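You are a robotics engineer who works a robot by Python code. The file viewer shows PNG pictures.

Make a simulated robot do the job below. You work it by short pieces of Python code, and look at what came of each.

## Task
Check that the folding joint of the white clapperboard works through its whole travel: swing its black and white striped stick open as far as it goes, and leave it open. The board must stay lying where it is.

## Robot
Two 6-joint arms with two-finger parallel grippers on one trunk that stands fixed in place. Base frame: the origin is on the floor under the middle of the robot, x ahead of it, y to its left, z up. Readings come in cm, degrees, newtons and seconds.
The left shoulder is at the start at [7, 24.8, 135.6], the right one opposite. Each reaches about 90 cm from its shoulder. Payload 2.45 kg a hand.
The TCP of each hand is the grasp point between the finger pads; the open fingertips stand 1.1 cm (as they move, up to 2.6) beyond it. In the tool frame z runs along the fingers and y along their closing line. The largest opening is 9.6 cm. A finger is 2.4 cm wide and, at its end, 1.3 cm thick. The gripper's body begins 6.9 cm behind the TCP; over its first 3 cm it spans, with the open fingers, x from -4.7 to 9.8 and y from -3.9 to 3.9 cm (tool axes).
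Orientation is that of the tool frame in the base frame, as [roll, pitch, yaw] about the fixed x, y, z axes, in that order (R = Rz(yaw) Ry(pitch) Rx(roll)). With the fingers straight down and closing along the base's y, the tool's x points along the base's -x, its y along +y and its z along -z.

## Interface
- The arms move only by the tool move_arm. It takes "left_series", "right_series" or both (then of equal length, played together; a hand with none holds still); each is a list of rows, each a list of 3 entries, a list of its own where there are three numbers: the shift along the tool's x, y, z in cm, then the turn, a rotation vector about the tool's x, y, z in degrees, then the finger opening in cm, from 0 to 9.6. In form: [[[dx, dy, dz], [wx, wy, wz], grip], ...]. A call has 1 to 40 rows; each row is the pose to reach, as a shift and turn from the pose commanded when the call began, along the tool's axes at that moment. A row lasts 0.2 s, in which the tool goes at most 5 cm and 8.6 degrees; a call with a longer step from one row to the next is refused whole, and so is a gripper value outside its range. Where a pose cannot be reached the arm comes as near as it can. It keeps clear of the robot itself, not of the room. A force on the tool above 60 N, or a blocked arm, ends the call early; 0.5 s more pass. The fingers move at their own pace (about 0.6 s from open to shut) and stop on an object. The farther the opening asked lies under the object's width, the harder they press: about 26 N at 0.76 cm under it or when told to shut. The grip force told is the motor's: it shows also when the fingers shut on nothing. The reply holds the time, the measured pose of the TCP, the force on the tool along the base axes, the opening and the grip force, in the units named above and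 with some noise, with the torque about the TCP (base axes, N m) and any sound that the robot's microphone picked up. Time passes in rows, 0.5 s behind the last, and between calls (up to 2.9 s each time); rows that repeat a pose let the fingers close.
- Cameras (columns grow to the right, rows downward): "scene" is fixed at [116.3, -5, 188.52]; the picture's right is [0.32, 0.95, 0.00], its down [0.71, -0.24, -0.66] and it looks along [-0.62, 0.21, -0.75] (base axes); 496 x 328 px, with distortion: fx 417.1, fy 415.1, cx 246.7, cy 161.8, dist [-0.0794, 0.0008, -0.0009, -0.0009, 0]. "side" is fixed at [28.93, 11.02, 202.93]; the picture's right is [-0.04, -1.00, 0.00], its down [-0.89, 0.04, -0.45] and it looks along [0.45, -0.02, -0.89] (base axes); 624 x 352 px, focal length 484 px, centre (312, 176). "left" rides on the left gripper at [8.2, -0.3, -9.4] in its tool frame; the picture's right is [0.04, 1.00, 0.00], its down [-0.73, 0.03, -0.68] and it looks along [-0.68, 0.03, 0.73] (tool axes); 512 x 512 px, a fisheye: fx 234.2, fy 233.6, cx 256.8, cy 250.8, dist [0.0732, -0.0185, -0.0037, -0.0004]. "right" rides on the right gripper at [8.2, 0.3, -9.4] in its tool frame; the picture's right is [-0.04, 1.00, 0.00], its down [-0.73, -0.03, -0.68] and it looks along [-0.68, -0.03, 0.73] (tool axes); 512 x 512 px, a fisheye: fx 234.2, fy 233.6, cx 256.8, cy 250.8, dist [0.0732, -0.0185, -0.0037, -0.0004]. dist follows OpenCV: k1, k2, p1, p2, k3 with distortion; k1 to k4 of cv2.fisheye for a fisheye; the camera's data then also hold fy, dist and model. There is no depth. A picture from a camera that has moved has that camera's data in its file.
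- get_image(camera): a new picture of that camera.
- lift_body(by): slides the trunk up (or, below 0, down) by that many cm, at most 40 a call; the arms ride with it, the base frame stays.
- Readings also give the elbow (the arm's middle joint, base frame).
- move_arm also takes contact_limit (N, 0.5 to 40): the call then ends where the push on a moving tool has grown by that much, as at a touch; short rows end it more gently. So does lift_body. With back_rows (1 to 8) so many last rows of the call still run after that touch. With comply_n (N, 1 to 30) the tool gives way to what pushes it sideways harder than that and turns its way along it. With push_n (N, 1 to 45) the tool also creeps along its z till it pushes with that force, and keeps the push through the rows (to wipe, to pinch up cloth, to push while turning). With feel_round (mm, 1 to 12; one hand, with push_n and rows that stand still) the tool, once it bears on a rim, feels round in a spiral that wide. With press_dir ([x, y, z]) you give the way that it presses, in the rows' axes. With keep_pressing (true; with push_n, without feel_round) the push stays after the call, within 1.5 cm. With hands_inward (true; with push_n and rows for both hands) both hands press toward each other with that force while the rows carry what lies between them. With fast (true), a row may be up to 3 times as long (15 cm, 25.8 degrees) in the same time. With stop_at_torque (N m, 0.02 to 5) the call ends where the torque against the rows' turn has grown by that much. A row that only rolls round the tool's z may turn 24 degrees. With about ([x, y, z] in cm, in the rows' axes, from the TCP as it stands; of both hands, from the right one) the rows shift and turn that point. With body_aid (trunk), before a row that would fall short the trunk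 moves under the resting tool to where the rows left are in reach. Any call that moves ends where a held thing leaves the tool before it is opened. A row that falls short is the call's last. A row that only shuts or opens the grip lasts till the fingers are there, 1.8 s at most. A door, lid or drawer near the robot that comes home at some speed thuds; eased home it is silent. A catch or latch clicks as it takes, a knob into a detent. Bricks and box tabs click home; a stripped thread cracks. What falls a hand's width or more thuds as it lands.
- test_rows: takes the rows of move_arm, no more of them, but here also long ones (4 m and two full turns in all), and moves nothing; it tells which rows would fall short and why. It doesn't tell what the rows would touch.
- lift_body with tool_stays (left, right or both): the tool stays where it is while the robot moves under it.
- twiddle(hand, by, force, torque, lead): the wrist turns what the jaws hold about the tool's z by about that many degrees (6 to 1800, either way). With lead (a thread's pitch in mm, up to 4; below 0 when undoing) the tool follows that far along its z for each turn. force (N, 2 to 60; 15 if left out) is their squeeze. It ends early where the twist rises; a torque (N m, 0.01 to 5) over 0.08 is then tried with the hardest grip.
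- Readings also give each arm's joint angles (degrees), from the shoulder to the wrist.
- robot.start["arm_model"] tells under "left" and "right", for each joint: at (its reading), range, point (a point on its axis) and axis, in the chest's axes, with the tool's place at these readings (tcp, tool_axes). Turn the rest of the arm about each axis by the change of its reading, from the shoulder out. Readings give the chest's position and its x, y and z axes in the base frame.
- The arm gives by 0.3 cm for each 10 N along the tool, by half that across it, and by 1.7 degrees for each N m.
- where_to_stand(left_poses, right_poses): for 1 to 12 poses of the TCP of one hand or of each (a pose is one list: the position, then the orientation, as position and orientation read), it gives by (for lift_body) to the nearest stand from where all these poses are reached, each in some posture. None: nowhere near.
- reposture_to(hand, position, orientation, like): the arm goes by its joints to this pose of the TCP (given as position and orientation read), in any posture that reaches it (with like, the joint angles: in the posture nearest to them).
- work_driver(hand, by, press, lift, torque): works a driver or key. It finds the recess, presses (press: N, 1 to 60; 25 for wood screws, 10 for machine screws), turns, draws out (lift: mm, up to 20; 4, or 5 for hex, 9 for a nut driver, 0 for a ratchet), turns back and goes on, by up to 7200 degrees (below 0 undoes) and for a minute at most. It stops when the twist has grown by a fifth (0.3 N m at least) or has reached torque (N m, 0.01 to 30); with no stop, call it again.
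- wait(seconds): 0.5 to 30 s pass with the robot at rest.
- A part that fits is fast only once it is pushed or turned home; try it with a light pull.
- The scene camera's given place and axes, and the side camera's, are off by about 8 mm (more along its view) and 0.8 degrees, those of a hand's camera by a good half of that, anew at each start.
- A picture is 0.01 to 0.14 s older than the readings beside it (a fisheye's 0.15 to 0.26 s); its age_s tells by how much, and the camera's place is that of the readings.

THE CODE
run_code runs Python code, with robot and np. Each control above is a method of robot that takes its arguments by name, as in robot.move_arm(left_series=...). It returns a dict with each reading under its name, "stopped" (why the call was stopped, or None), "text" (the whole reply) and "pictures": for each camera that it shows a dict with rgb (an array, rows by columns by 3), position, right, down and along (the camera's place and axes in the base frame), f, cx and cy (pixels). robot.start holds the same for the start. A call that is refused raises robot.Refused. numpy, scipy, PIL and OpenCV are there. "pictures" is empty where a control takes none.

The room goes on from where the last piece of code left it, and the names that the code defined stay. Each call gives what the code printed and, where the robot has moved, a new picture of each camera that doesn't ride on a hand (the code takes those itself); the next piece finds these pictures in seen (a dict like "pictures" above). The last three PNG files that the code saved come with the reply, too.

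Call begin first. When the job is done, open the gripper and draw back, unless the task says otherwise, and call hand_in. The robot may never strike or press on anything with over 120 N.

Request:
begin()

```text
The code runs in /workdir/runs/start0.
t: 0.0
left_position: [41.74, 49.41, 121.69]
left_orientation: [180.0, -0.2, -180.0]
left_force: [0.8, 0.9, 0.4]
left_ft_torque: [-0.03, 0.01, -0.02]
left_grip_width: 9.59
left_grip_force: 0.1
left_joint angles: [170.6, 62.7, 0.0, 114.6, -68.7, -70.3, 23.2]
left_elbow: [13.19, 58.27, 152.2]
right_position: [68.03, -24.73, 118.88]
right_orientation: [-179.8, 0.0, 180.0]
right_force: [-0.2, 0.2, 0.3]
right_ft_torque: [0.01, -0.04, -0.03]
right_grip_width: 9.57
right_grip_force: 0.0
right_joint angles: [124.4, 0.1, 0.0, 67.6, 0.0, -56.6, -0.1]
right_elbow: [39.54, -24.8, 154.14]
trunk travel left (down, up): [-84.0, 0.0]
chest position: [0.44, 0.2, 135.5]
chest axes: [[1.0, 0.0, -0.0037], [0.0, 1.0, -0.0015], [0.0037, 0.0015, 1.0]]
at 0 s; pictures: scene, side
```

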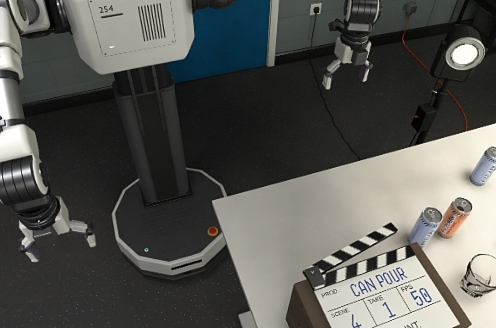

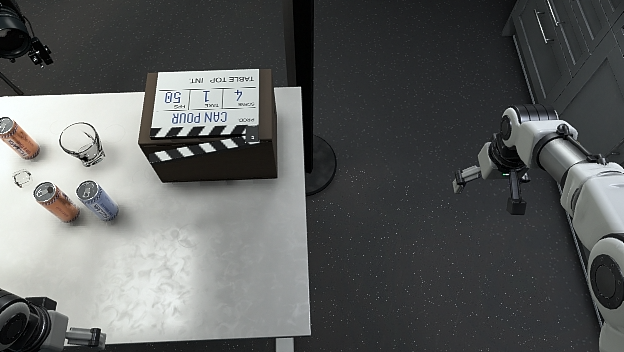

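```python
from PIL import Image
import cv2, json
print(robot.start.keys())
print(robot.start['arm_model'])
for k,v in robot.start['pictures'].items():
    print(k,{a:b for a,b in v.items() if a!='rgb'})
P=robot.start['pictures']
def crop(p,box,s,name):
    im=Image.fromarray(p['rgb']).crop(box)
    im=im.resize((im.width*s,im.height*s),Image.BICUBIC); im.save(name)
crop(P['scene'],(276,200,496,328),5,'a.png')
crop(P['side'],(120,50,300,200),6,'b.png')
r=robot.get_image(camera='left'); print(r.keys())
r2=robot.get_image(camera='right')
print({a:b for a,b in r['pictures']['left'].items() if a!='rgb'})
Image.fromarray(np.hstack([r['pictures']['left']['rgb'],r2['pictures']['right']['rgb']])).save('c.png')
```

```text
dict_keys(['stopped', 'text', 't', 'left_position', 'left_orientation', 'left_force', 'left_ft_torque', 'left_grip_width', 'left_grip_force', 'left_joint angles', 'left_elbow', 'right_position', 'right_orientation', 'right_force', 'right_ft_torque', 'right_grip_width', 'right_grip_force', 'right_joint angles', 'right_elbow', 'trunk travel left (down, up)', 'chest position', 'chest axes', 'pictures', 'arm_model'])
{'left': {'at': [170.57, 62.7, 0.0, 114.61, -68.72, -70.31, 23.17], 'range': [[-66.0, 170.0], [-23.0, 147.0], [0.0, 0.0], [2.0, 144.0], [-164.0, 164.0], [-115.0, 115.0], [-172.0, 172.0]], 'point': [[6.5, 17.39, 0.08], [6.5, 24.62, 0.09], [7.33, 34.63, 5.21], [12.32, 57.99, 16.65], [22.43, 56.81, 14.39], [40.77, 48.99, 7.31], [40.8, 49.01, 1.81]], 'axis': [[0.0, -1.0, -0.0015], [-0.9871, -0.0002, 0.1602], [0.0, 0.0, 0.0], [-0.1423, 0.46, -0.8765], [-0.8668, 0.3696, 0.3347], [-0.3937, -0.9192, -0.0045], [-0.0038, -0.0032, 1.0]], 'slides': [False, False, False, False, False, False, False], 'tcp': [40.85, 49.06, -13.35], 'tool_axes': [[-1.0, 0.0003, -0.0038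], [0.0003, 1.0, 0.0032], [0.0038, 0.0032, -1.0]]}, 'right': {'at': [124.42, 0.09, 0.0, 67.59, -0.03, -56.63, -0.06], 'range': [[-66.0, 170.0], [-23.0, 147.0], [0.0, 0.0], [2.0, 144.0], [-164.0, 164.0], [-115.0, 115.0], [-172.0, 172.0]], 'point': [[6.5, -17.79, 0.02], [6.5, -25.02, 0.01], [15.77, -25.05, 6.42], [39.18, -25.11, 18.82], [49.22, -25.12, 16.0], [66.98, -25.11, 4.49], [67.02, -25.1, -1.01]], 'axis': [[0.0, -1.0, -0.0015], [0.5683, 0.0012, -0.8228], [0.0, 0.0, 0.0], [0.0013, 1.0, 0.0024], [0.8391, 0.0002, -0.544], [-0.001, -1.0, -0.0019], [0.0073, 0.0019, -1.0]], 'slides': [False, False, False, False, False, False, False], 'tcp': [67.13, -25.08, -16.17], 'tool_axes': [[-1.0, 0.0, -0.0073], [-0.0001, 1.0, 0.0019], [0.0073, 0.0019, -1.0]]}}
scene {'position': array([116.3 ,  -5.  , 188.52]), 'right': array([0.3224, 0.9466, 0.    ]), 'down': array([ 0.7146, -0.2434, -0.6558]), 'along': array([-0.6208,  0.2114, -0.7549]), 'f': 417.1, 'cx': 246.7, 'cy': 161.8, 'fy': 415.1, 'dist': array([-0.0794,  0.0008, -0.0009, -0.0009,  0.    ]), 'model': 'radial', 'age_s': 0.123}
right {'position': array([ 59.97, -24.25, 128.32]), 'right': array([ 0.0397,  0.9992, -0.0021]), 'down': array([ 0.7337, -0.0277,  0.679 ]), 'along': array([ 0.6784, -0.0284, -0.7341]), 'f': 234.2, 'cx': 256.8, 'cy': 250.8, 'fy': 233.6, 'dist': array([ 0.0732, -0.0185, -0.0037, -0.0004]), 'model': 'fisheye', 'age_s': 0.227}
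left {'position': array([ 33.65,  49.02, 131.11]), 'right': array([-3.850e-02,  9.993e-01,  7.000e-04]), 'down': array([0.7361, 0.0279, 0.6763]), 'along': array([ 0.6757,  0.0265, -0.7367]), 'f': 234.2, 'cx': 256.8, 'cy': 250.8, 'fy': 233.6, 'dist': array([ 0.0732, -0.0185, -0.0037, -0.0004]), 'model': 'fisheye', 'age_s': 0.183}
side {'position': array([ 28.93,  11.02, 202.93]), 'right': array([-0.0391, -0.9992,  0.    ]), 'down': array([-0.893 ,  0.035 , -0.4486]), 'along': array([ 0.4483, -0.0175, -0.8937]), 'f': 483.6, 'cx': 312.0, 'cy': 176.0, 'age_s': 0.098}
dict_keys(['stopped', 'text', 'taken', 'pictures'])
{'position': array([ 33.65,  49.02, 131.11]), 'right': array([-3.850e-02,  9.993e-01,  7.000e-04]), 'down': array([0.7361, 0.0279, 0.6763]), 'along': array([ 0.6757,  0.0265, -0.7367]), 'f': 234.2, 'cx': 256.8, 'cy': 250.8, 'fy': 233.6, 'dist': array([ 0.0732, -0.0185, -0.0037, -0.0004]), 'model': 'fisheye', 'age_s': 0.183}
at 0 s; pictures: a.png, b.png, c.png
```

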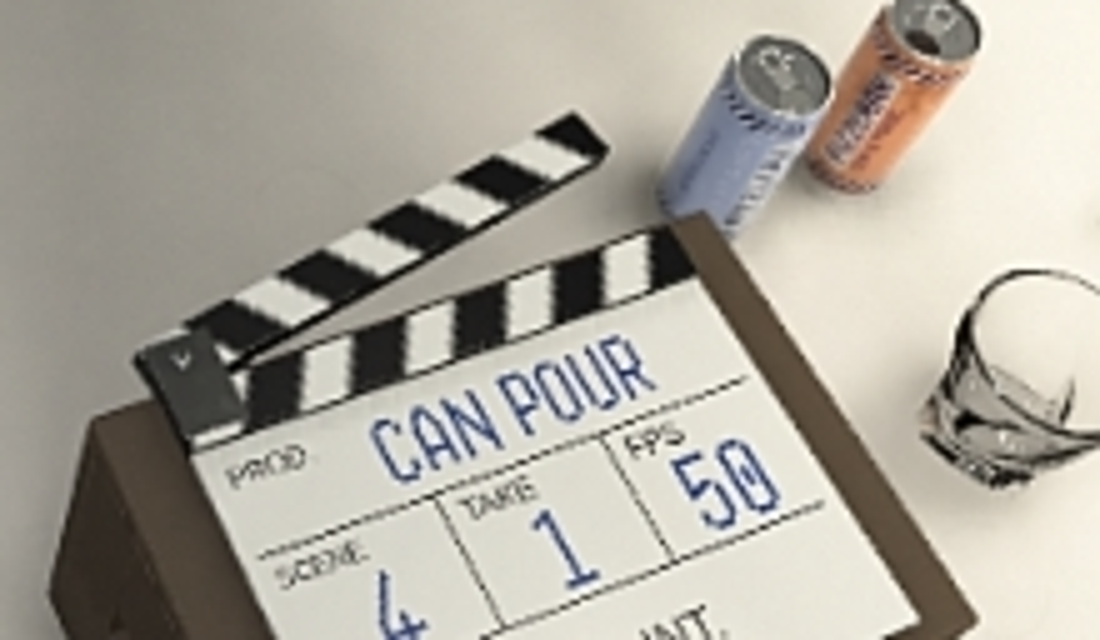

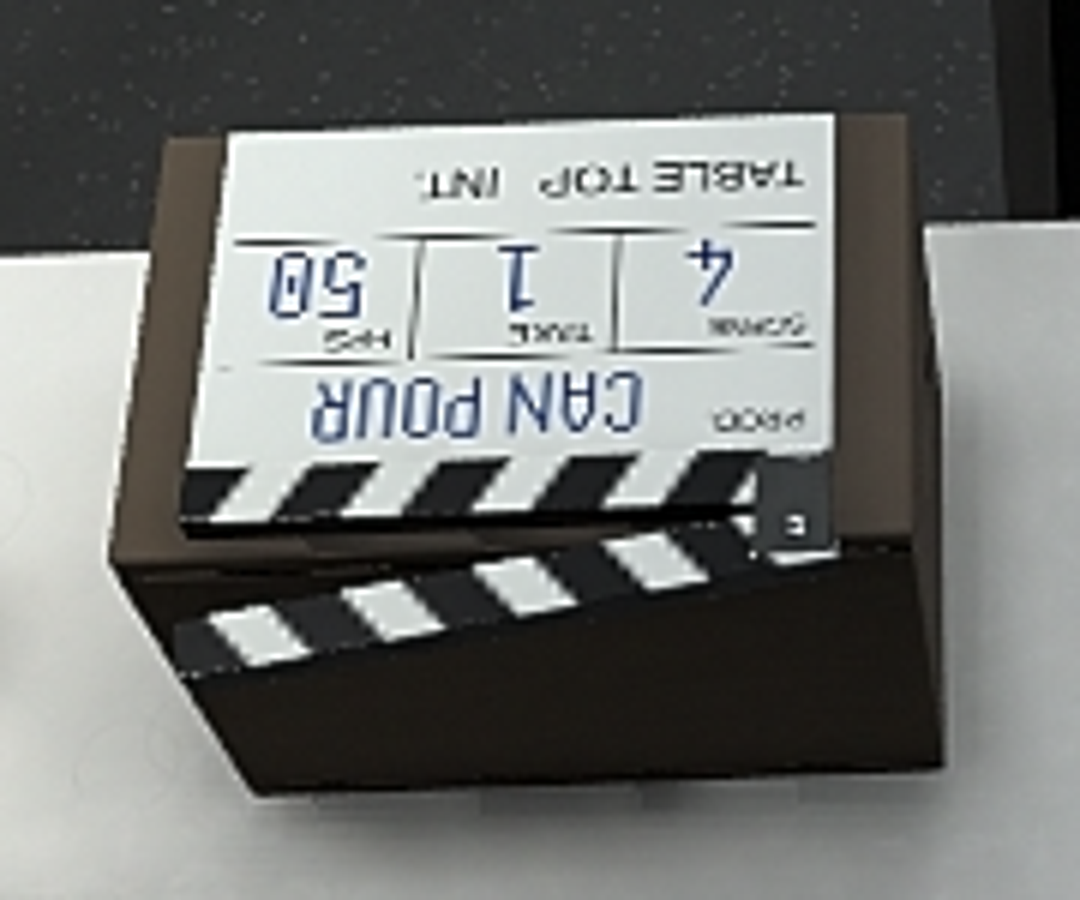

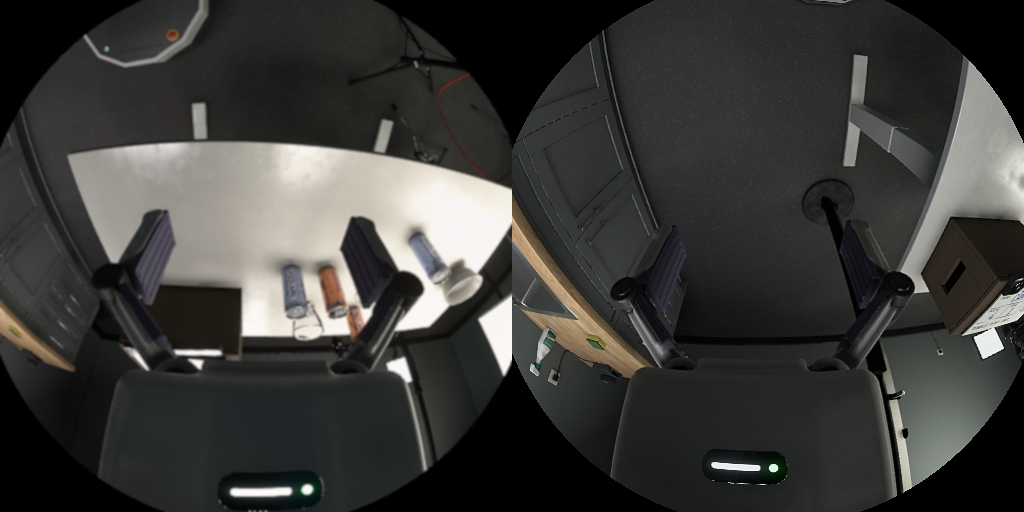

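```python
from scipy.spatial.transform import Rotation as Rot
def K(p): return np.array([[p['f'],0,p['cx']],[0,p.get('fy',p['f']),p['cy']],[0,0,1.]])
def axes(p):
    return np.array([p['right'],p['down'],p['along']]).T
def ray(p,uv):
    uv=np.array(uv,float).reshape(1,1,2)
    m=p.get('model')
    if m=='fisheye': n=cv2.fisheye.undistortPoints(uv,K(p),np.array(p['dist'],float)).ravel()
    elif m=='radial': n=cv2.undistortPoints(uv,K(p),np.array(p['dist'],float)).ravel()
    else: n=np.array([(uv[0,0,0]-p['cx'])/p['f'],(uv[0,0,1]-p['cy'])/p['f']])
    d=axes(p)@np.array([n[0],n[1],1]); return np.array(p['position'],float),d/np.linalg.norm(d)
def proj(p,X):
    X=np.atleast_2d(np.array(X,float)); c=(X-p['position'])@axes(p)
    m=p.get('model')
    if m=='fisheye':
        r=np.hypot(c[:,0],c[:,1]); th=np.arctan2(r,c[:,2]); k=p['dist']
        td=th*(1+k[0]*th**2+k[1]*th**4+k[2]*th**6+k[3]*th**8)
        return np.c_[p['f']*td*c[:,0]/r+p['cx'],p['fy']*td*c[:,1]/r+p['cy']]
    d=np.array(p['dist'],float) if m=='radial' else np.zeros(5)
    return cv2.projectPoints(c.reshape(-1,1,3),np.zeros(3),np.zeros(3),K(p),d)[0].reshape(-1,2)
def tri(*obs):
    A=np.zeros((3,3));b=np.zeros(3);rs=[]
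    for p,uv in obs:
        o,d=ray(p,uv);M=np.eye(3)-np.outer(d,d);A+=M;b+=M@o;rs.append((o,M))
    X=np.linalg.solve(A,b); return X,[round(float(np.linalg.norm(M@(X-o))),2) for o,M in rs]
def onz(p,uv,z):
    o,d=ray(p,uv); return o+d*(z-o[2])/d[2]
sc=lambda x,y:(276+(x+.5)/5-.5,200+(y+.5)/5-.5)
sd=lambda x,y:(120+(x+.5)/6-.5,50+(y+.5)/6-.5)
np.set_printoptions(precision=2,suppress=True)
for n,a,b in [('pin',(182,358),(793,524)),('tip out',(574,112),(180,680)),('tip in',(606,146),(175,625)),('fixed far corner',(668,226),(180,518)),('board corner',(918,622),(230,131)),('box front left',(703,212),(110,562)),('box fr right',(95,420),(910,540)),('box back left',(977,620),(166,138)),('T-line',(436,495),(615,352)),('T2',(602,437),(412,358))]:
    print(n,*tri((P['scene'],sc(*a)),(P['side'],sd(*b))))
print('table corner',tri((P['scene'],(212,199)),(P['side'],(311,335))))
print('blue can top',tri((P['scene'],sc(783,73)),(P['side'],(87,190))))
print('or can top',tri((P['scene'],sc(937,27)),(P['side'],(44,192))))
```

```text
pin [ 84.77  20.95 111.13] [1.24, 1.24]
tip out [ 79.3   42.92 110.43] [1.33, 1.33]
tip in [ 81.44  43.24 110.64] [1.36, 1.36]
fixed far corner [ 85.91  43.55 110.74] [1.34, 1.34]
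board corner [104.21  43.7  110.17] [1.42, 1.42]
box front left [ 85.15  46.55 109.  ] [1.38, 1.38]
box fr right [ 85.28  16.96 109.02] [1.08, 1.08]
box back left [104.83  46.65 109.07] [1.42, 1.42]
T-line [ 93.16  28.1  110.35] [1.13, 1.13]
T2 [ 93.21  35.82 110.16] [1.21, 1.21]
table corner (array([45.59,  9.52, 89.69]), [1.09, 1.09])
blue can top (array([ 77.07,  59.12, 102.54]), [1.42, 1.42])
or can top (array([ 77.14,  69.05, 102.04]), [1.45, 1.45])
at 0 s; pictures: none, as the robot has not moved
```

```python
def Rof(o): return Rot.from_euler('xyz',o,degrees=True)
S={'last':robot.start}
def upd(r): S['last']=r; return r
def pose(h):
    r=S['last']; return np.array(r[h+'_position'],float),Rof(r[h+'_orientation'])
CMD={h:pose(h) for h in('left','right')}
GR={'left':9.6,'right':9.6}
def Rtool(tilt=0,yaw=0,roll=0):
    # fingers down, tilted forward by tilt, then yawed about base z; roll about the tool's z
    return Rot.from_euler('z',yaw,degrees=True)*Rot.from_euler('y',-tilt,degrees=True)*Rof([180,0,180])*Rot.from_euler('z',roll,degrees=True)
def rows_for(h,wps,step=3.,ang=6.,grip=None,base=None):
    p0,R0=base or CMD[h]; rows=[];pp,Rp=p0,R0
    g=GR[h] if grip is None else grip
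    for p,R in wps:
        p=np.array(p,float); dv=(Rp.inv()*R).as_rotvec()
        n=max(1,int(np.ceil(max(np.linalg.norm(p-pp)/step,np.degrees(np.linalg.norm(dv))/ang))))
        for i in range(1,n+1):
            q=pp+(p-pp)*i/n; Q=Rp*Rot.from_rotvec(dv*i/n)
            rows.append([R0.inv().apply(q-p0).tolist(),np.degrees((R0.inv()*Q).as_rotvec()).tolist(),g])
        pp,Rp=p,R
    return rows
def show(r,h):
    print('t',r['t'],'stopped',r['stopped'],h,r[h+'_position'],r[h+'_orientation'],'F',r[h+'_force'],'T',r[h+'_ft_torque'],'g',r[h+'_grip_width'],r[h+'_grip_force'],'q',r[h+'_joint angles'],'elbow',r[h+'_elbow'])
def go(h,wps,step=3.,ang=6.,grip=None,hold=0,verbose=False,**kw):
    rows=rows_for(h,wps,step,ang,grip); rows+= [rows[-1]]*hold
    r=upd(robot.move_arm(**{h+'_series':rows},**kw))
    if grip is not None: GR[h]=grip
    p,R=pose(h); e=np.linalg.norm(p-np.array(wps[-1][0]))
    if r['stopped'] or e>0.6: CMD[h]=(p,R); print('!! off by',e); print(r['text'])
    else: CMD[h]=(np.array(wps[-1][0],float),wps[-1][1])
    if verbose: print(r['text'])
    else: show(r,h)
    return r
def test(h,wps,**kw):
    print(robot.test_rows(**{h+'_series':rows_for(h,wps,**kw)})['text'])
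def pic(c): return robot.get_image(camera=c)['pictures'][c]
def save(p,name,s=2,box=None):
    im=Image.fromarray(p['rgb'] if isinstance(p,dict) else p)
    if box: im=im.crop(box)
    im.resize((int(im.width*s),int(im.height*s)),Image.BICUBIC).save(name)
print(Rtool(30).as_matrix())
test('left',[([55,40,130],Rtool(0)),([68,32,128],Rtool(0))])
test('left',[([55,40,130],Rtool(0)),([72,32,128],Rtool(-0))])
print(robot.where_to_stand(right_poses=[[[84,20,112],Rtool(75,30).as_euler('xyz',degrees=True).tolist()]])['text'])
```

```text
[[-0.87  0.    0.5 ]
 [ 0.    1.    0.  ]
 [-0.5   0.   -0.87]]
every row is in reach
every row is in reach
Traceback (most recent call last):
  File "code3", line 45, in <module>
    print(robot.where_to_stand(right_poses=[[[84,20,112],Rtool(75,30).as_euler('xyz',degrees=True).tolist()]])['text'])
          ~~~~~~~~~~~~~~~~~~~~^^^^^^^^^^^^^^^^^^^^^^^^^^^^^^^^^^^^^^^^^^^^^^^^^^^^^^^^^^^^^^^^^^^^^^^^^^^^^^^^
Refused: a pose must be a list of 6 entries
at 0 s; pictures: scene, side
```

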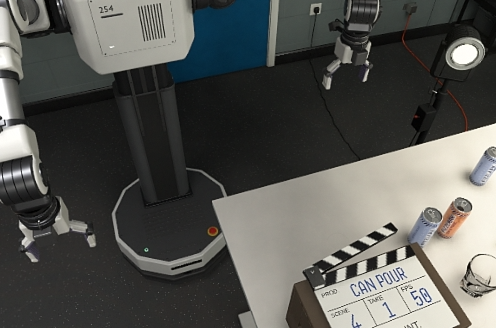

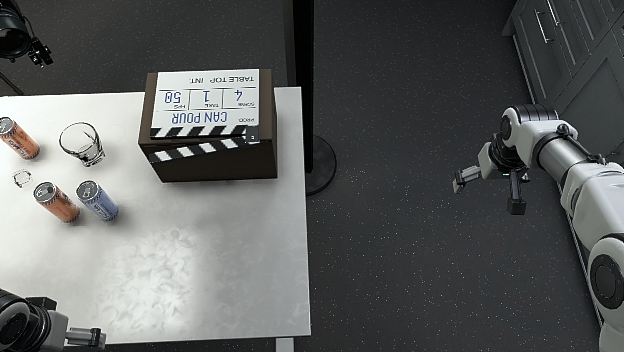

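```python
go('left',[([55,40,128],Rtool(0)),([71,32,126],Rtool(0))],hold=2)
L1=pic('left'); save(L1,'a.png',2)
def wts(h,ps):
    return robot.where_to_stand(**{h+'_poses':[list(map(float,p))+R.as_euler('xyz',degrees=True).tolist() for p,R in ps]})
for p,R in [([84,20,112],Rtool(75,30)),([80,20,112],Rtool(75,30)),([70,20,112],Rtool(45,30)),([90,30,112],Rtool(60,0))]:
    print(p,wts('right',[(p,R)])['text'],'|',wts('left',[(p,R)])['text'])
```

```text
t 3.9 stopped None left [70.97, 31.97, 126.14] [180.0, -0.2, -180.0] F [-0.5, -0.1, -0.3] T [0.0, -0.02, -0.03] g 9.59 0.1 q [123.5, 6.8, 0.0, 50.8, -4.0, -72.5, -4.5] elbow [39.92, 29.68, 153.72]
[84, 20, 112] by: None | by: -10.0
[80, 20, 112] by: None | by: -20.0
[70, 20, 112] by: None | by: 0.0
[90, 30, 112] by: None | by: -10.0
at 4 s; pictures: scene, side, a.png
```

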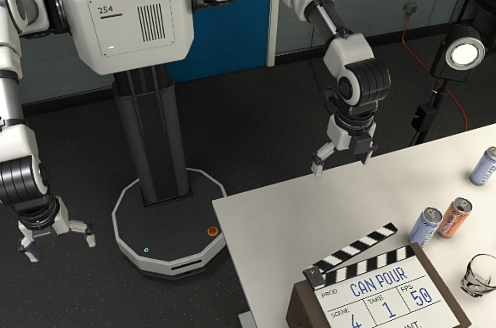

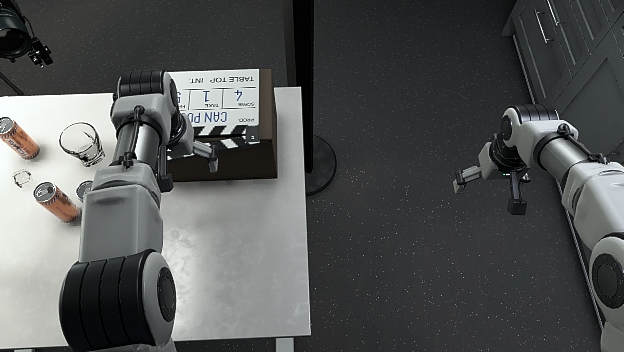

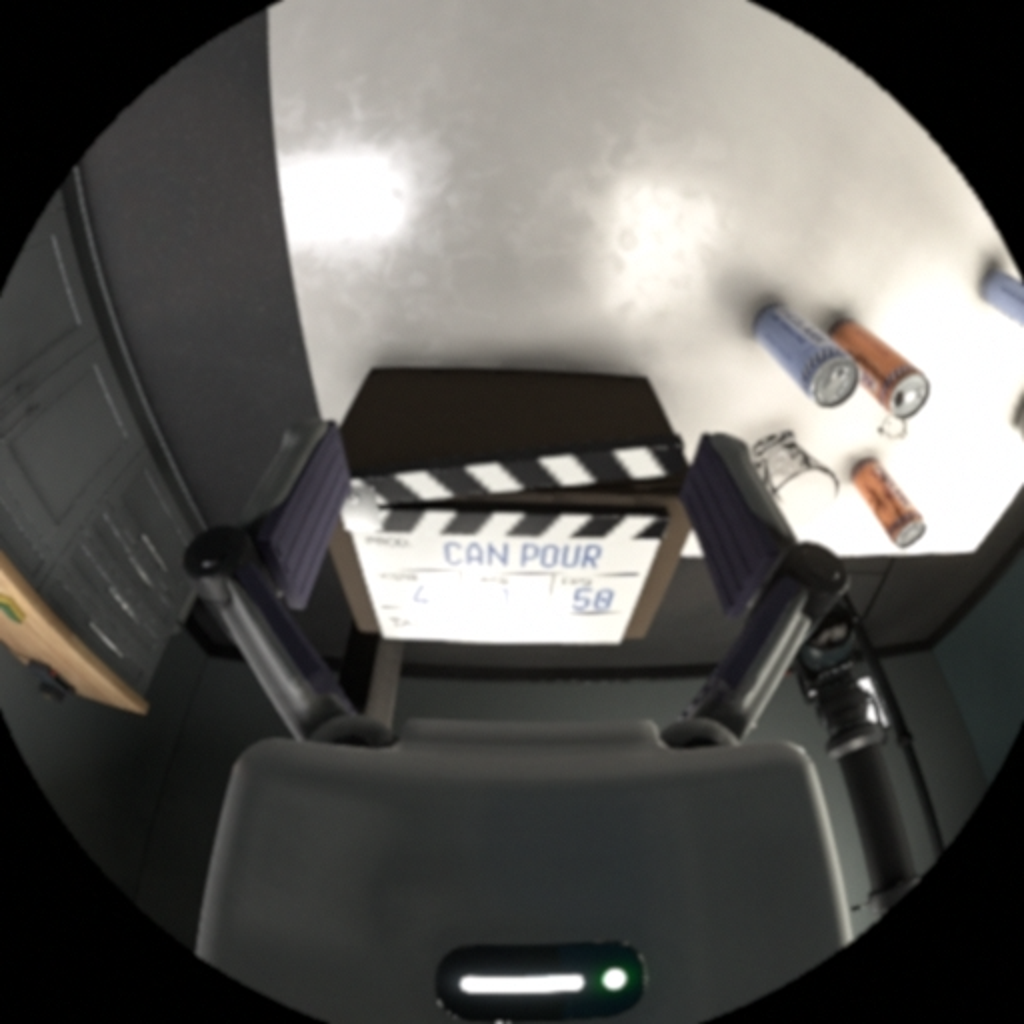

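```python
go('left',[([71,22,119],Rtool(0))],hold=3); robot.wait(seconds=0.5)
L2=pic('left'); save(L2,'a.png',3,(86,130,426,400))
go('left',[([70,41,119],Rtool(0))],hold=3); robot.wait(seconds=0.5)
L3=pic('left'); save(L3,'b.png',3,(86,130,426,400))
go('left',[([69,32,112],Rtool(20))],hold=3); robot.wait(seconds=0.5)
L4=pic('left'); save(L4,'c.png',3,(86,130,426,400))
```

```text
t 6.6 stopped None left [70.97, 22.03, 119.07] [-179.9, 0.0, -180.0] F [0.9, -0.1, -0.3] T [-0.01, 0.01, 0.01] g 9.59 0.0 q [119.8, -2.8, 0.0, 56.8, 1.6, -62.6, 1.7] elbow [40.89, 23.1, 151.29]
t 10.0 stopped None left [69.84, 40.88, 119.14] [-179.9, 0.0, -180.0] F [-0.1, 0.2, 0.0] T [-0.01, 0.03, 0.02] g 9.59 0.1 q [119.0, 15.8, 0.0, 52.9, -8.3, -65.0, -10.5] elbow [39.92, 34.91, 150.33]
t 12.5 stopped None left [69.07, 31.85, 112.02] [-179.9, 20.1, -179.9] F [0.0, 0.5, 0.4] T [-0.01, -0.02, 0.01] g 9.59 0.0 q [124.6, 9.3, 0.0, 85.7, -7.1, -18.5, -2.2] elbow [39.08, 30.98, 154.26]
at 13 s; pictures: scene, side, a.png, b.png, c.png
```

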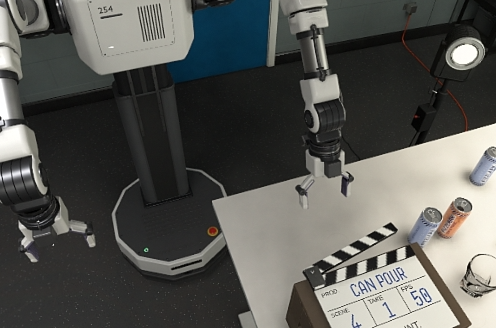

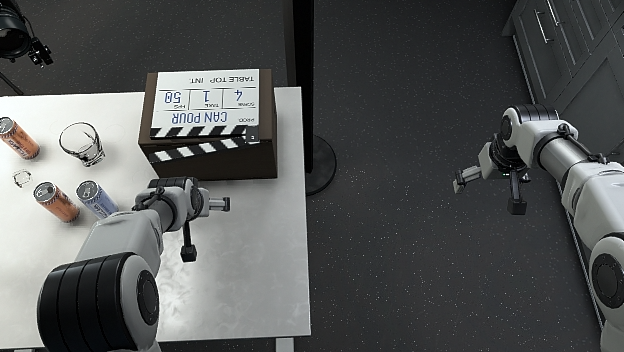

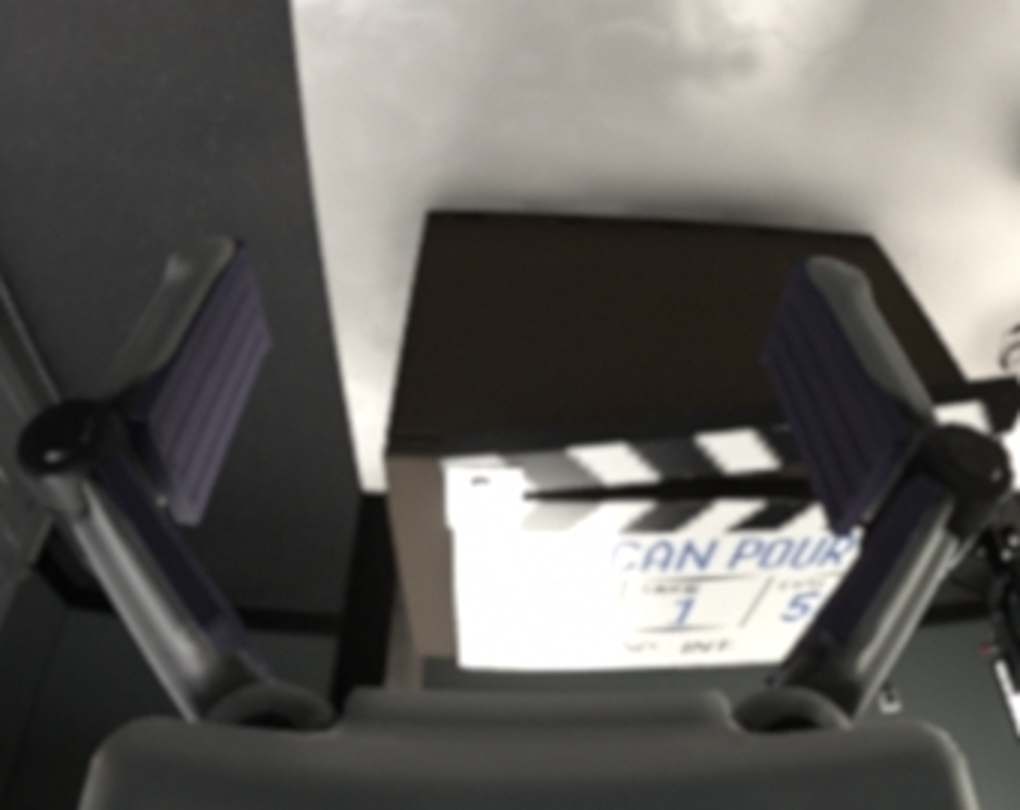

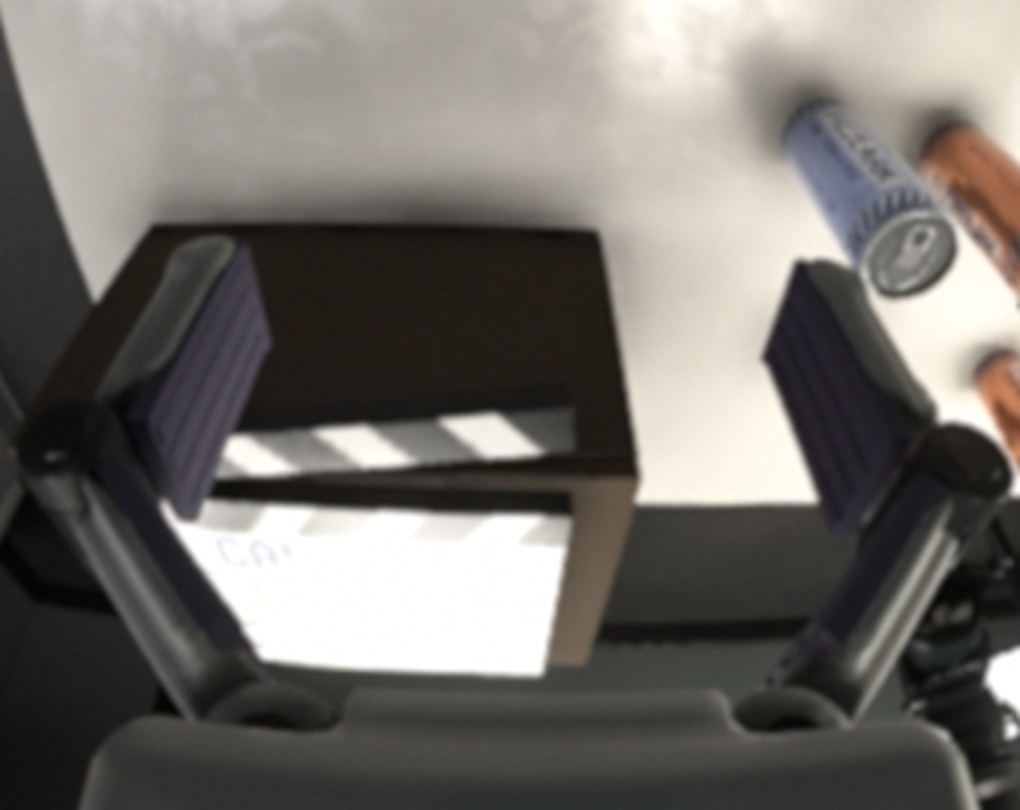

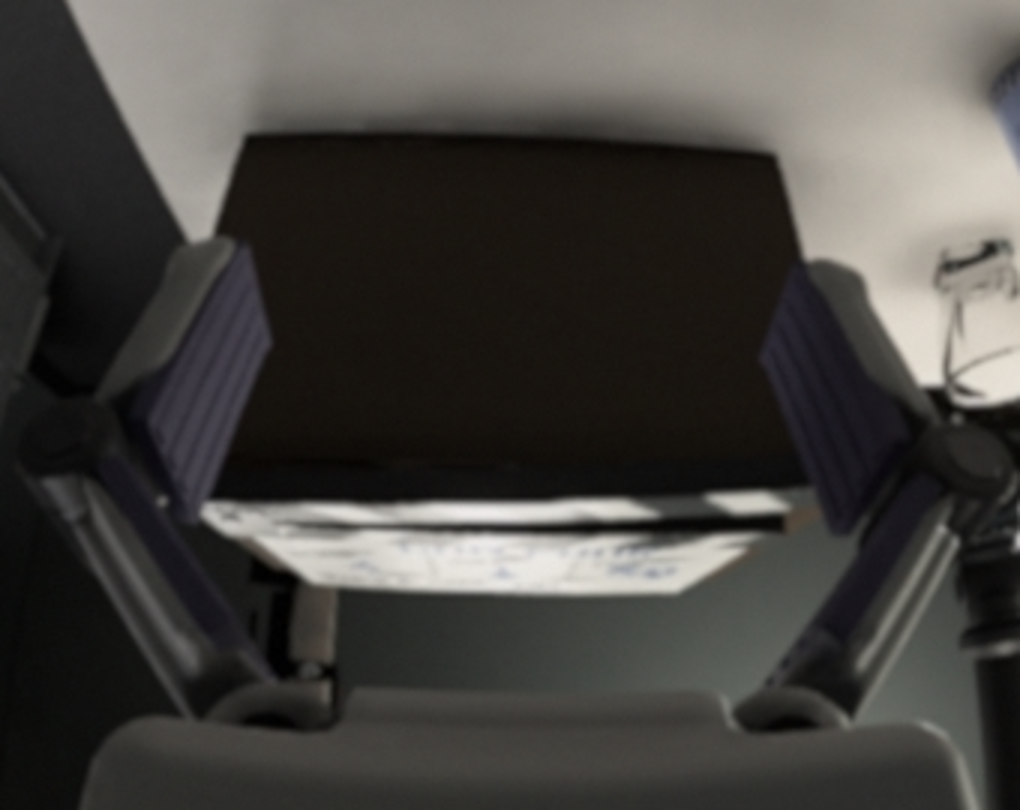

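```python
h3=lambda x,y:(86+(x+.5)/3-.5,130+(y+.5)/3-.5)
h2=lambda x,y:((x+.5)/2-.5,(y+.5)/2-.5)
OBS={
'boxbotR':dict(L1=h2(372,367),L2=h3(428,211),L3=h3(153,224),L4=h3(246,135),side=sd(945,768)),
'boxbotL':dict(L1=h2(647,377),L2=h3(873,235),L3=h3(598,231),L4=h3(775,155),side=sd(255,796)),
'boardFarR':dict(L1=h2(384,638),L2=h3(461,667),L4=h3(312,583),side=sd(835,114)),
'boardFarL':dict(L1=h2(619,643),L3=h3(544,676),L4=h3(680,593),side=sd(229,131),scene=sc(920,622)),
'tipout':dict(L1=h2(676,444),L3=h3(575,406),side=sd(180,680),scene=sc(574,112)),
'tipin':dict(L3=h3(575,452),side=sd(175,625),scene=sc(606,146)),
'fixL':dict(L1=h2(668,516),L3=h3(571,515),L4=h3(785,531),side=sd(180,518),scene=sc(668,226)),
'boxFL':dict(L3=h3(637,478),side=sd(110,562),scene=sc(703,212)),
'boxFR':dict(L2=h3(387,455),side=sd(910,540),scene=sc(95,420)),
'boxBL':dict(L1=h2(645,638),L3=h3(586,665),side=sd(166,138),scene=sc(977,620)),
'pin':dict(L2=h3(481,482),side=sd(793,524),scene=sc(182,358)),
'can':dict(L1=h2(834,383),L3=h3(908,256),side=(87,190),scene=sc(783,73)),
'can2':dict(L1=h2(907,396),side=(44,192),scene=sc(937,27)),
'tab':dict(L0=(69,154),side=(311,335),scene=(212,199)),
'T1':dict(L1=h2(461,573),side=sd(615,352),scene=sc(436,495)),
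'T2':dict(L1=h2(556,574),L2=h3(773,579),side=sd(412,358),scene=sc(602,437)),
}
CAM=dict(L0=P['left'],L1=L1,L2=L2,L3=L3,L4=L4,side=P['side'],scene=P['scene'])
for n,o in OBS.items():
    oo=[(CAM[k],v) for k,v in o.items() if k[0]=='L']
    if len(oo)>1: print(n,*tri(*oo))
from scipy.optimize import least_squares
def corr(p,d):
    q=dict(p);A=axes(p);q['position']=np.array(p['position'])+A@d[:3]
    B=A@Rot.from_rotvec(np.radians(d[3:])).as_matrix();q['right'],q['down'],q['along']=B.T;return q
names=list(OBS);X0=np.array([tri(*[(CAM[k],v) for k,v in OBS[n].items()])[0] for n in names])
def res(x):
    D=dict(L=x[:6],side=x[6:12],scene=x[12:18]);X=x[18:].reshape(-1,3)
    C={k:corr(p,D['L' if k[0]=='L' else k]) for k,p in CAM.items()}
    r=[(proj(C[k],X[i])[0]-v)/0.7 for i,n in enumerate(names) for k,v in OBS[n].items()]
    return np.r_[np.concatenate(r),x[:6]/.35,x[6:18]/.7]
s=least_squares(res,np.r_[np.zeros(18),X0.ravel()],loss='soft_l1')
DL,DS,DC=s.x[:6],s.x[6:12],s.x[12:18];print(DL,DS,DC,np.sqrt(np.mean(s.fun**2)))
PT=dict(zip(names,s.x[18:].reshape(-1,3)))
for n in names: print(n,PT[n])
```

```text
boxbotR [85.16 17.15 90.37] [0.16, 0.15, 0.07, 0.05]
boxbotL [85.1  46.78 90.49] [0.1, 0.09, 0.1, 0.1]
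boardFarR [104.43  19.89 111.12] [0.03, 0.17, 0.17]
boardFarL [104.49  44.12 111.11] [0.13, 0.13, 0.1]
tipout [ 80.2   43.35 110.43] [0.28, 0.28]
fixL [ 85.89  43.87 111.42] [0.12, 0.17, 0.06]
boxBL [104.15  46.79 110.65] [0.02, 0.02]
can [ 76.84  58.75 104.25] [0.04, 0.04]
T2 [ 93.01  36.11 111.32] [0.16, 0.16]
[ 0.   -0.03  0.44 -0.14 -0.02  0.22] [0.11 0.06 0.17 0.11 0.32 0.23] [ 0.02 -0.9  -0.56 -0.41  0.81 -0.72] 0.7347085560131011
boxbotR [85.57 17.17 90.07]
boxbotL [85.45 46.77 90.4 ]
boardFarR [104.44  19.91 111.03]
boardFarL [104.63  44.   111.01]
tipout [ 79.76  43.24 111.08]
tipin [ 81.9   43.55 111.46]
fixL [ 86.27  43.86 111.26]
boxFL [ 85.59  46.74 109.82]
boxFR [ 85.7   17.24 109.64]
boxBL [105.24  46.85 110.05]
pin [ 85.09  21.22 111.43]
can [ 77.62  59.32 103.38]
can2 [ 77.75  69.2  102.98]
tab [45.96 10.12 89.16]
T1 [ 93.51  28.35 110.89]
T2 [ 93.6   36.14 110.86]
at 13 s; pictures: none, as the robot has not moved
```

```python
PIN=np.array([85.1,21.2]); ZT=111.3
def fix(p,c): return corr(p,{'scene':DC,'side':DS,'left':DL}[c])
XR=(55,110);YR=(-6,50);RES=0.1
def rect(p,c,z=111.0):
    q=fix(p,c)
    xs=np.arange(XR[1],XR[0],-RES);ys=np.arange(YR[1],YR[0],-RES)
    Xg,Yg=np.meshgrid(xs,ys,indexing='ij')
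    uv=proj(q,np.c_[Xg.ravel(),Yg.ravel(),np.full(Xg.size,z)]).astype(np.float32).reshape(*Xg.shape,2)
    return cv2.remap(p['rgb'],uv[...,0],uv[...,1],cv2.INTER_CUBIC)
def px(x,y): return ((YR[1]-y)/RES,(XR[1]-x)/RES)
def xy(u,v): return np.array([XR[1]-v*RES,YR[1]-u*RES])
REF={c:rect(P[c],c) for c in('scene','side')}
Image.fromarray(np.hstack([REF['scene'],REF['side']])).save('a.png')
def dirn(th): t=np.radians(th); return np.array([-np.sin(t),np.cos(t),0])
def Rst(th,tilt): return Rot.from_euler('y',-tilt,degrees=True)*Rtool(0,th-90)
EXT=2.35;OPEN=4.5
def stick_pose(th,tilt,r=20.3,ztip=109.8,off=1.2,up=0):
    # the trailing finger's pad tip lies 'off' behind the stick's centre line, at height ztip
    R=Rst(th,tilt);d=dirn(th);n=dirn(th+90)
    tip=np.r_[PIN,ztip]+r*d-off*n
    ysign=np.sign(R.apply([0,1,0])@-n)
    return tip-R.apply([0,ysign*OPEN/2,EXT+up]),R
p,R=stick_pose(11,27,off=2.4);print(p,R.as_matrix())
for tilt in(22,27,32):
    print(tilt,robot.test_rows(left_series=rows_for('left',[([68,36,121],Rst(60,20)),stick_pose(11,tilt,off=2.4,up=6),stick_pose(11,tilt,off=2.4)],step=4,ang=8))['text'])
for th,t in[(30,20),(45,10),(60,0),(90,0),(120,0),(150,15),(180,40)]:
    print(th,stick_pose(th,t)[0],wts('left',[stick_pose(th,t)])['text'])
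```

```text
[ 80.55  41.16 110.89] [[-0.17  0.87  0.45]
 [ 0.98  0.19  0.  ]
 [-0.09  0.45 -0.89]]
22 every row is in reach
27 every row is in reach
32 every row is in reach
30 [ 73.35  38.26 111.34] by: 0.0
45 [ 69.62  34.81 111.84] by: 0.0
60 [ 66.99  30.44 112.15] by: 0.0
90 [ 64.8   20.15 112.15] by: 0.0
120 [ 68.04  10.14 112.15] by: 0.0
150 [ 75.18   3.09 112.57] by: None
180 [ 84.11   0.9  113.05] by: None
at 13 s; pictures: scene, side, a.png
```

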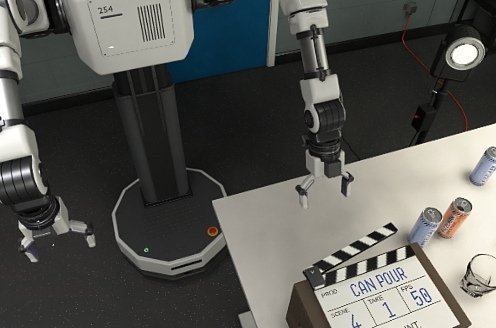

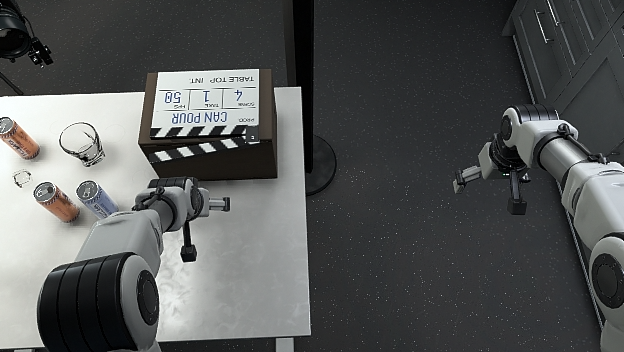

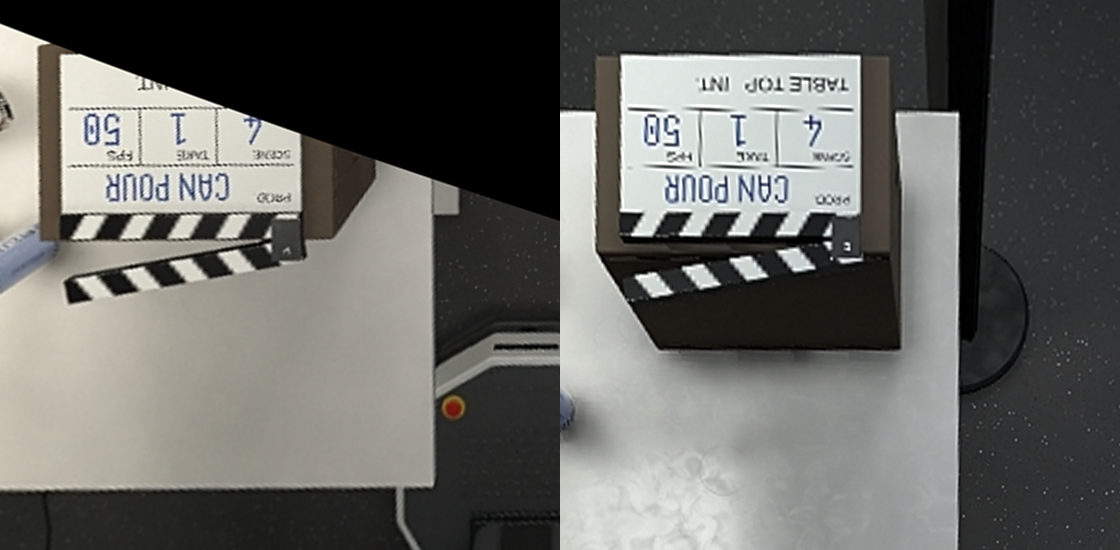

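```python
go('left',[([68,34,120],Rtool(20)),([71,38,120],Rst(45,25)),stick_pose(11,25,off=2.4,up=5)],grip=OPEN,hold=3)
robot.wait(seconds=0.5)
L5=pic('left')
def mark(p,c,pts,name,s=3,box=(86,100,426,400)):
    im=Image.fromarray(p['rgb']).crop(box);im=np.array(im.resize((im.width*s,im.height*s),Image.BICUBIC))
    for u,v in proj(fix(p,c),pts): cv2.circle(im,(int((u-box[0]+.5)*s),int((v-box[1]+.5)*s)),3,(255,0,0),-1)
    Image.fromarray(im).save(name)
p,R=pose('left')
tips=[p+R.apply([a,b*OPEN/2,EXT]) for a in(-1.2,1.2) for b in(-1,1)]
mark(L5,'left',[PT[k] for k in('tipout','tipin','fixL','boxFL','pin','T1','T2','boxFR','boardFarR')]+tips,'a.png')
mark(pic('scene'),'scene',tips,'b.png',5,(300,140,496,310))
```

```text
t 17.1 stopped None left [78.38, 41.16, 115.59] [155.4, 4.7, 99.7] F [-0.8, 0.1, 0.4] T [0.05, -0.01, 0.01] g 4.44 0.1 q [114.7, 16.2, 0.0, 54.5, 0.5, -34.9, -95.8] elbow [41.05, 35.31, 147.69]
at 18 s; pictures: scene, side, a.png, b.png
```

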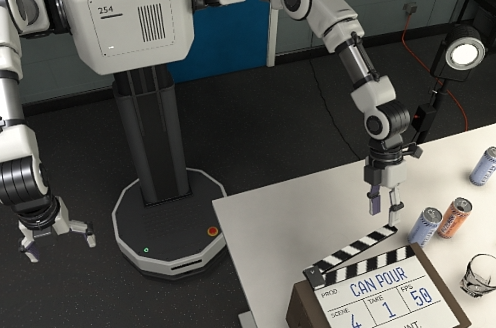

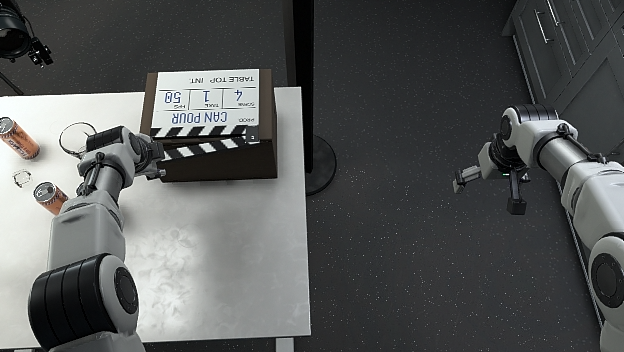

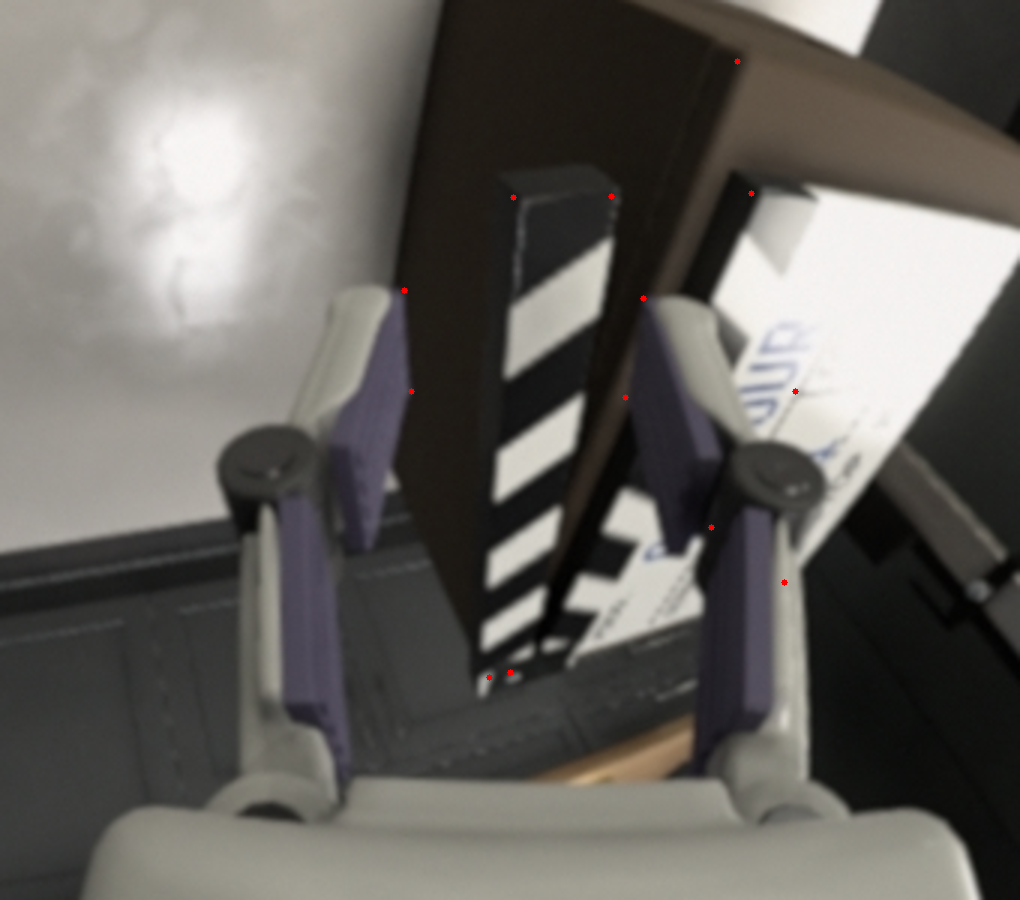

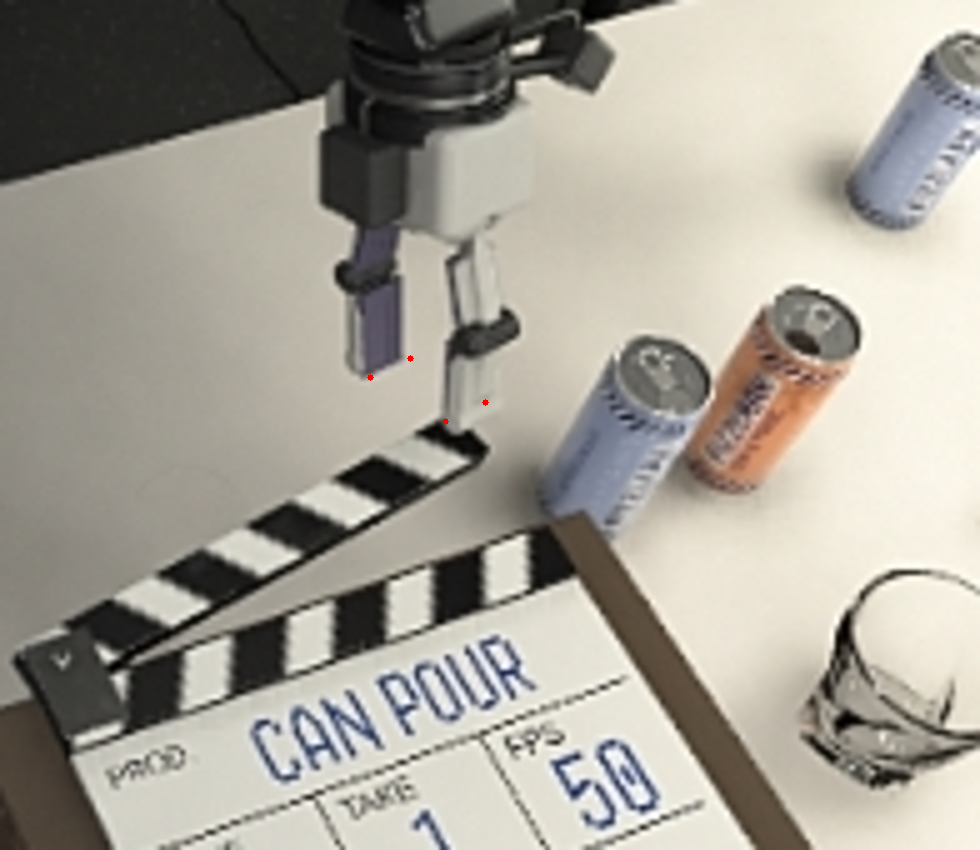

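```python
def track(p,c='scene'):
    cur=rect(p,c)
    g0=cv2.GaussianBlur(cv2.cvtColor(REF[c],cv2.COLOR_RGB2GRAY).astype(np.float32),(0,0),2);g1=cv2.GaussianBlur(cv2.cvtColor(cur,cv2.COLOR_RGB2GRAY).astype(np.float32),(0,0),2)
    u0,v0=map(int,px(96.5 if c=='scene' else 104,42.5));u1,v1=map(int,px(88.5,22.5))
    W=np.array([[1,0,u0],[0,1,v0]],np.float32)
    try: cc,W=cv2.findTransformECC(g0[v0:v1,u0:u1],g1,W,cv2.MOTION_EUCLIDEAN,(3,200,1e-6),None,1)
    except Exception as e: print('ecc failed');return cur,None
    ang=-np.degrees(np.arctan2(W[1,0],W[0,0]))
    m=lambda X:xy(*(W@np.r_[np.array(px(*X))-[u0,v0],1]))
    print(c,'board: cc %.3f turn %.2f'%(cc,ang),'centre shift',m([95.4,32])-[95.4,32],'pin',m(PIN))
    return cur,(ang,m(PIN))
def look(name='a.png'):
    a,_=track(pic('scene'));l=pic('left')
    li=np.array(Image.fromarray(l['rgb']).crop((96,70,416,400)).resize((533,550),Image.BICUBIC))
    Image.fromarray(np.hstack([a,li])).save(name);return l
r=upd(robot.wait(seconds=2));print(r['text'])
go('left',[stick_pose(11,25,off=2.4,up=0)],step=0.6,contact_limit=3)
r=upd(robot.wait(seconds=2));print(r['left_force'],r['left_ft_torque'])
L6=look()
```

```text
t: 19.6
left_position: [78.43, 41.16, 115.55]
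left_orientation: [155.4, 4.7, 99.7]
left_force: [1.1, -0.7, -0.9]
left_mean force: [0.03, 0.13, -0.01]
left_ft_torque: [-0.01, 0.0, 0.03]
left_grip_width: 4.44
left_grip_force: 0.0
left_joint angles: [114.7, 16.2, 0.0, 54.5, 0.5, -34.9, -95.7]
left_elbow: [41.05, 35.31, 147.69]
right_position: [68.09, -24.69, 118.98]
right_orientation: [-179.8, -0.1, 180.0]
right_force: [0.4, 0.3, -0.4]
right_mean force: [0.21, -0.11, 0.05]
right_ft_torque: [-0.02, 0.02, 0.0]
right_grip_width: 9.57
right_grip_force: 0.1
right_joint angles: [124.8, 0.0, 0.0, 68.2, -0.1, -56.4, 0.0]
right_elbow: [39.51, -24.59, 154.46]
trunk travel left (down, up): [-84.0, 0.0]
chest position: [0.83, 0.04, 135.52]
chest axes: [[1.0, 0.0, -0.0052], [0.0, 1.0, -0.0007], [0.0052, 0.0007, 1.0]]
t 22.8 stopped None left [80.4, 41.13, 111.1] [155.3, 4.7, 99.7] F [-0.4, -0.3, -0.5] T [0.04, 0.03, -0.01] g 4.44 0.0 q [105.6, 15.2, 0.0, 43.6, 4.4, -37.1, -97.5] elbow [43.0, 34.43, 142.47]
[-0.5, -0.5, 0.2] [-0.01, -0.02, -0.01]
scene board: cc 1.000 turn 0.00 centre shift [ 0. -0.] pin [85.1 21.2]
at 25 s; pictures: scene, side, a.png
```

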